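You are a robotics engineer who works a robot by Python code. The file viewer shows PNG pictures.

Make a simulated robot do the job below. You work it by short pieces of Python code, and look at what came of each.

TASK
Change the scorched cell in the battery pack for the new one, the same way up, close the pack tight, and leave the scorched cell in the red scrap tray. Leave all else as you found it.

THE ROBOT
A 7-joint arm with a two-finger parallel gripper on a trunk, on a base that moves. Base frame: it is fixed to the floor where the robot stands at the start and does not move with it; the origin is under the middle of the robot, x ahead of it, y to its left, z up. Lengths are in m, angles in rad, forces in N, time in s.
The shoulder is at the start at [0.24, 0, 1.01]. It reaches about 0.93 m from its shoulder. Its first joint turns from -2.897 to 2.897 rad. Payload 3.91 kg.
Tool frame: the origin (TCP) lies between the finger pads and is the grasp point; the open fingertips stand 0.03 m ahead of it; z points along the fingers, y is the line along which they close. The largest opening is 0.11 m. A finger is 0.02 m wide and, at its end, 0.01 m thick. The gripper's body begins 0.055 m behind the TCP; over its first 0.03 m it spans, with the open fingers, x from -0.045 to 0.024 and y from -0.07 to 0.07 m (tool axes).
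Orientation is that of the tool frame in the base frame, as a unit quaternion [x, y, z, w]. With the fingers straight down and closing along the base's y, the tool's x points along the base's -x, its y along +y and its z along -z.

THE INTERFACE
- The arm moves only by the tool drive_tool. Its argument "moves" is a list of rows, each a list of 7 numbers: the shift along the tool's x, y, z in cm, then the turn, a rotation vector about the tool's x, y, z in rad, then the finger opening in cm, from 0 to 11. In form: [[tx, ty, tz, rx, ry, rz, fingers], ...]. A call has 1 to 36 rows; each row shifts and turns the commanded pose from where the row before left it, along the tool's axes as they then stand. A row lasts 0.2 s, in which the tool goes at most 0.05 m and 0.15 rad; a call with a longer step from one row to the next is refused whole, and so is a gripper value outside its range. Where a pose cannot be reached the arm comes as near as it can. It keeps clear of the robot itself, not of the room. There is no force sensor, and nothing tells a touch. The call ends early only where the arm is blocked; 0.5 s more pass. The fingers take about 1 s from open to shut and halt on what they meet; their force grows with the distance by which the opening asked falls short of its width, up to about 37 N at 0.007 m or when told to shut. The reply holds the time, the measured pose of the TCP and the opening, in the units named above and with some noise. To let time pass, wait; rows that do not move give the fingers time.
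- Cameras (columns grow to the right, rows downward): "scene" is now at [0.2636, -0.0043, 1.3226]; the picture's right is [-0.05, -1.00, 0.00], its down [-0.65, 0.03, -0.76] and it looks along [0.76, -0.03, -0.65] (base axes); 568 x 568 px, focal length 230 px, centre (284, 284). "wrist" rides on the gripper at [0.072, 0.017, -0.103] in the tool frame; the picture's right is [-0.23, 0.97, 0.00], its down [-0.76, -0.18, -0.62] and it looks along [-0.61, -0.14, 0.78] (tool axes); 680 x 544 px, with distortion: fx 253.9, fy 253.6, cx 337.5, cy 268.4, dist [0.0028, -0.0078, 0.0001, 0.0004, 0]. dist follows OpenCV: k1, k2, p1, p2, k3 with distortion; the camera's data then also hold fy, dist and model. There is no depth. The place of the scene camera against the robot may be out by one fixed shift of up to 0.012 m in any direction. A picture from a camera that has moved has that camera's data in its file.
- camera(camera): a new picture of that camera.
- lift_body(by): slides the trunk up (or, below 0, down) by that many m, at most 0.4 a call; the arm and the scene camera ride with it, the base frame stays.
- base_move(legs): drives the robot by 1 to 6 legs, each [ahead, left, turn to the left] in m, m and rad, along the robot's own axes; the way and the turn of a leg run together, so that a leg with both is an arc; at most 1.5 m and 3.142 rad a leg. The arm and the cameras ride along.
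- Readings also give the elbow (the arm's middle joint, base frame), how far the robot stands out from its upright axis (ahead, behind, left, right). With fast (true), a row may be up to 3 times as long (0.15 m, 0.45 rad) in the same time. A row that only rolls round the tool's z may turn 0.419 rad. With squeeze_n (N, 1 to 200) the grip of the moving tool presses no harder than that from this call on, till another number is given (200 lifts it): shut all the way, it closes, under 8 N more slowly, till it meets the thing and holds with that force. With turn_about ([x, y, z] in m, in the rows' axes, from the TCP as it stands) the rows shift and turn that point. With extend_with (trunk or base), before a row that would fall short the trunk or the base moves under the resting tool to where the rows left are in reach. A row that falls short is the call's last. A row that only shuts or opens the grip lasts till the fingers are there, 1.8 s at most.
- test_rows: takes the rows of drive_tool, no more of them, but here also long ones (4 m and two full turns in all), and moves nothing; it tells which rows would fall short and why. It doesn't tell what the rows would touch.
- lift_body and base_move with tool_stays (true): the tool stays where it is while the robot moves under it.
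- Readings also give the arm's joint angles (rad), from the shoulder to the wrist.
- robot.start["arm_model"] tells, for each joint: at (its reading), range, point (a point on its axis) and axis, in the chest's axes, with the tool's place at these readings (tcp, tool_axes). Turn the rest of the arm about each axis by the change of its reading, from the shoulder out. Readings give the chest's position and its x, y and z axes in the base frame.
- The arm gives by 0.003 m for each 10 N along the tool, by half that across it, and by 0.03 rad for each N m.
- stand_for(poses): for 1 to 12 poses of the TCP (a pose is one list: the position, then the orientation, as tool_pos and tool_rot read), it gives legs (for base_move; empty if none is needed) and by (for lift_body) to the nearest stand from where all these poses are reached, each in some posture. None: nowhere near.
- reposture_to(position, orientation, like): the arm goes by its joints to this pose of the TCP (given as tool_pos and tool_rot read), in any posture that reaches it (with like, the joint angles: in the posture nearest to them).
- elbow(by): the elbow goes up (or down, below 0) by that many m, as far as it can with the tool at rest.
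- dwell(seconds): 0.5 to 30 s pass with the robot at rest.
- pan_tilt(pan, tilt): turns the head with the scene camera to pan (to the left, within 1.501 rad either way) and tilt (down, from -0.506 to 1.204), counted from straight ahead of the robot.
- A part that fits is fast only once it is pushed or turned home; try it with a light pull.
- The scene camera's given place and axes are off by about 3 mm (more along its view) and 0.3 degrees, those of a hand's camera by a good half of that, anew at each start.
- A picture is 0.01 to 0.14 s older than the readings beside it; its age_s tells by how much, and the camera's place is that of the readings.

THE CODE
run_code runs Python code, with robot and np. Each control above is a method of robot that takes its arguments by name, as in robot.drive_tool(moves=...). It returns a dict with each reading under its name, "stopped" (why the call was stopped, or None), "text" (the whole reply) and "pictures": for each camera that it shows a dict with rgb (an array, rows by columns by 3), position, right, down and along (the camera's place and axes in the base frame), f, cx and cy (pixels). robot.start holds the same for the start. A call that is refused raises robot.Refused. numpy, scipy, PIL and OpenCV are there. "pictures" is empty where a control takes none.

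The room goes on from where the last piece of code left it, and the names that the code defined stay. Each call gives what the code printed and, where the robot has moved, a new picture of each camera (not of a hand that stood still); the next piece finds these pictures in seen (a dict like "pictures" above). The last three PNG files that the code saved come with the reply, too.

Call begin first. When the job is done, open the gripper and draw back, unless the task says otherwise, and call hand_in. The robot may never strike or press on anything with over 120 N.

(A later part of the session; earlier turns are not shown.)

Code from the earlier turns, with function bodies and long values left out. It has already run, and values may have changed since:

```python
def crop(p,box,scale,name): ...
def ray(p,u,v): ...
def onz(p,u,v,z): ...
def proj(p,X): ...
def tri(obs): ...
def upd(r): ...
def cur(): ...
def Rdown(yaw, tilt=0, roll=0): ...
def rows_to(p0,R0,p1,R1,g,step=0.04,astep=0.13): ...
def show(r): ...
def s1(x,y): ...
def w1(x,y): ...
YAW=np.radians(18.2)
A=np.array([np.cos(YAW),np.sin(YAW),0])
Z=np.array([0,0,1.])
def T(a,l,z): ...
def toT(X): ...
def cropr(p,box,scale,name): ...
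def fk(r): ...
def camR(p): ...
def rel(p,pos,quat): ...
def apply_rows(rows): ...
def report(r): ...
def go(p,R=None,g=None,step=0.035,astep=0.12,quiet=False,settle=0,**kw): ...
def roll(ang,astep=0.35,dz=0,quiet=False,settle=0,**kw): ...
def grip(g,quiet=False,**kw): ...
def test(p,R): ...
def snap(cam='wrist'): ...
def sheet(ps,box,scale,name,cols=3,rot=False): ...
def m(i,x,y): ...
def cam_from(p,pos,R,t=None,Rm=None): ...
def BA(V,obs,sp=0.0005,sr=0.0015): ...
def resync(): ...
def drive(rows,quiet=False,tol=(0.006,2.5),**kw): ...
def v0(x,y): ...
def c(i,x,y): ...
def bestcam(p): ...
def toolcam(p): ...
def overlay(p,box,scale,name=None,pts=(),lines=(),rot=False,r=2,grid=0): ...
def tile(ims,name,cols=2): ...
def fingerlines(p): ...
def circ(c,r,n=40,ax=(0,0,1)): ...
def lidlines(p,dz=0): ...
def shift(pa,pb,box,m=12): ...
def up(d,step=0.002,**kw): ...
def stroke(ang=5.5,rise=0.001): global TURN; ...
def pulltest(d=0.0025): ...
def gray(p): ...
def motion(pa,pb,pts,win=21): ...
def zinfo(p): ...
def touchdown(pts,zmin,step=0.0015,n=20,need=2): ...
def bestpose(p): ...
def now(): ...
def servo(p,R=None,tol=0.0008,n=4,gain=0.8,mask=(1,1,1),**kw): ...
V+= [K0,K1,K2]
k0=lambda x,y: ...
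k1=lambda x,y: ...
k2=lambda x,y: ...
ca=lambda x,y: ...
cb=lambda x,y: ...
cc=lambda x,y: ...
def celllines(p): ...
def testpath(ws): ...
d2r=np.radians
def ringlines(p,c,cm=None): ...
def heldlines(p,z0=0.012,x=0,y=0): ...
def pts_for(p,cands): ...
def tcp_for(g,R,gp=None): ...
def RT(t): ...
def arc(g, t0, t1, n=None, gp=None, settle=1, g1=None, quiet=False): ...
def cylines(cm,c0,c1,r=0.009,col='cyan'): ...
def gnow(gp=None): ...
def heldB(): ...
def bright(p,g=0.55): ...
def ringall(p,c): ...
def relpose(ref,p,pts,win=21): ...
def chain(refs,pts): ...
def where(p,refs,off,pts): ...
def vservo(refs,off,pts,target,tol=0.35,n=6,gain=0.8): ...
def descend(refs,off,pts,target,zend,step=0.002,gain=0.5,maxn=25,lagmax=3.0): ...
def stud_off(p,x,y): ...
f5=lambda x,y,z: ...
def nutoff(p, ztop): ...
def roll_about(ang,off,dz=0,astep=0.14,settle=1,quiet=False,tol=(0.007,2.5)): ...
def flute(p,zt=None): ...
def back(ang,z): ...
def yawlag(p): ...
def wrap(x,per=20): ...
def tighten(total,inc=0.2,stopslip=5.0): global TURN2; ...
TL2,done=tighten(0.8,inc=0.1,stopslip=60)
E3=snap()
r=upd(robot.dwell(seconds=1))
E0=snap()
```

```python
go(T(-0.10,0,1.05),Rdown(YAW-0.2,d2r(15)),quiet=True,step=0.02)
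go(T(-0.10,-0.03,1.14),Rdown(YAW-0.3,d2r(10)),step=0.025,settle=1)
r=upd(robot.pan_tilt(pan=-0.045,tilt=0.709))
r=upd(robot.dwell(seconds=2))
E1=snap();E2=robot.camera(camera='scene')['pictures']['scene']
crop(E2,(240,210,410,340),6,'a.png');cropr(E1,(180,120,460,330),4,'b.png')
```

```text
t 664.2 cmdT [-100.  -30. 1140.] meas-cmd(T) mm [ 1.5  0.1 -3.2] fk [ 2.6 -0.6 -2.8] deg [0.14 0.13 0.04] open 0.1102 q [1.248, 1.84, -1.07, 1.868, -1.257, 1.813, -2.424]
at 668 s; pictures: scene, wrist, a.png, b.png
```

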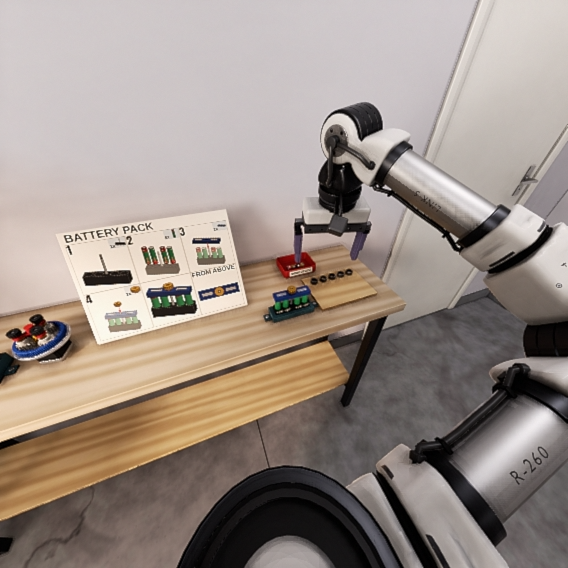

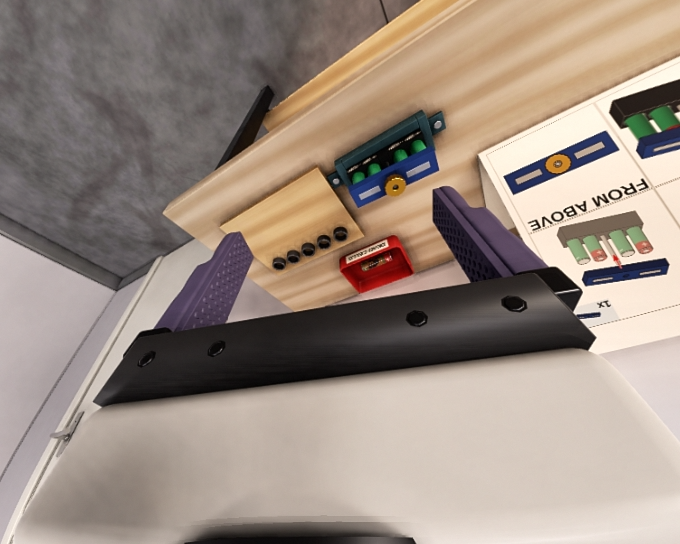

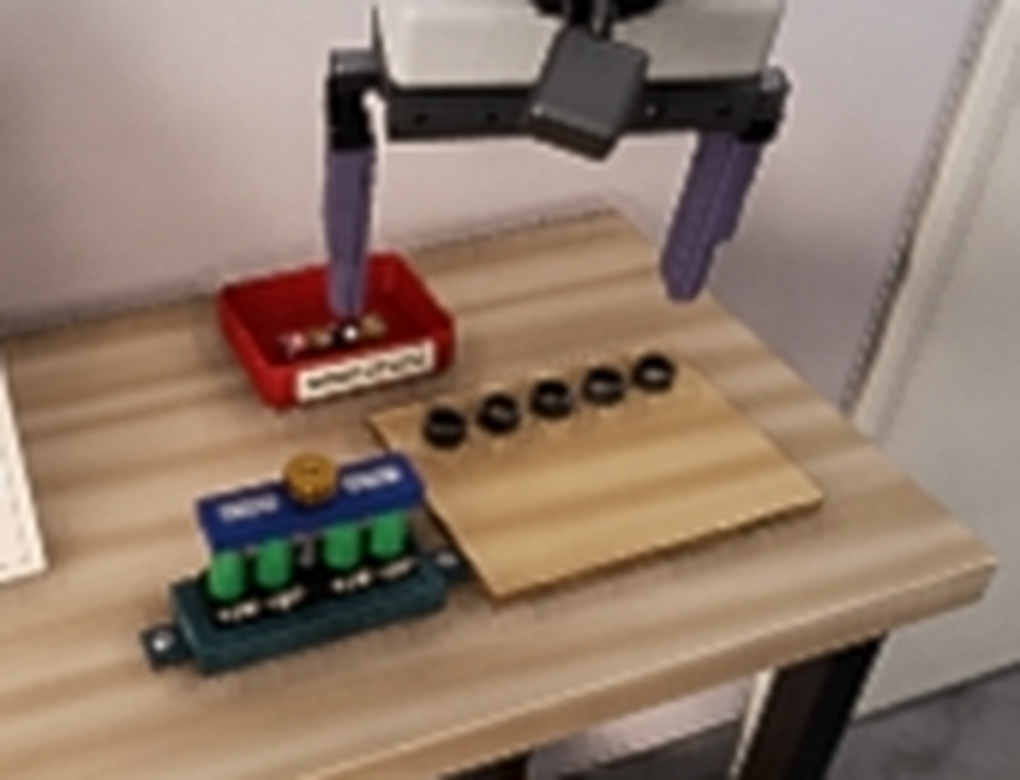

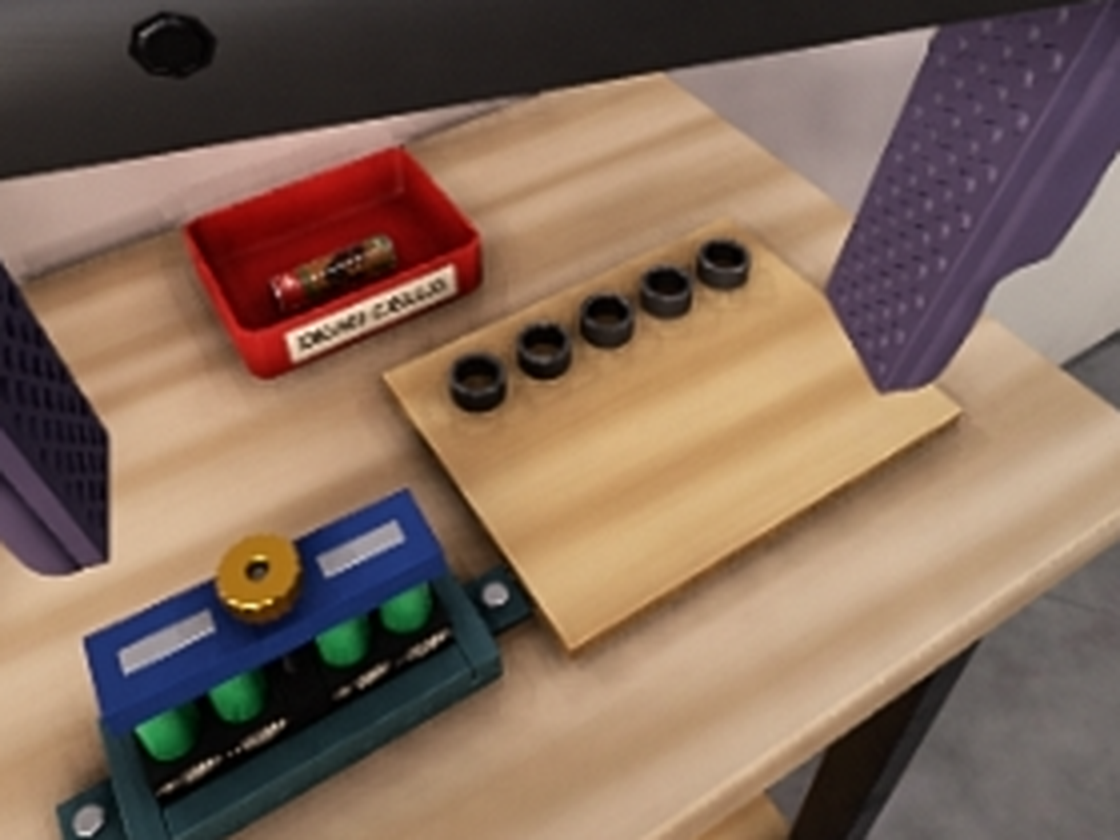

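Request:
hand_in()

```text
Handed in.
```

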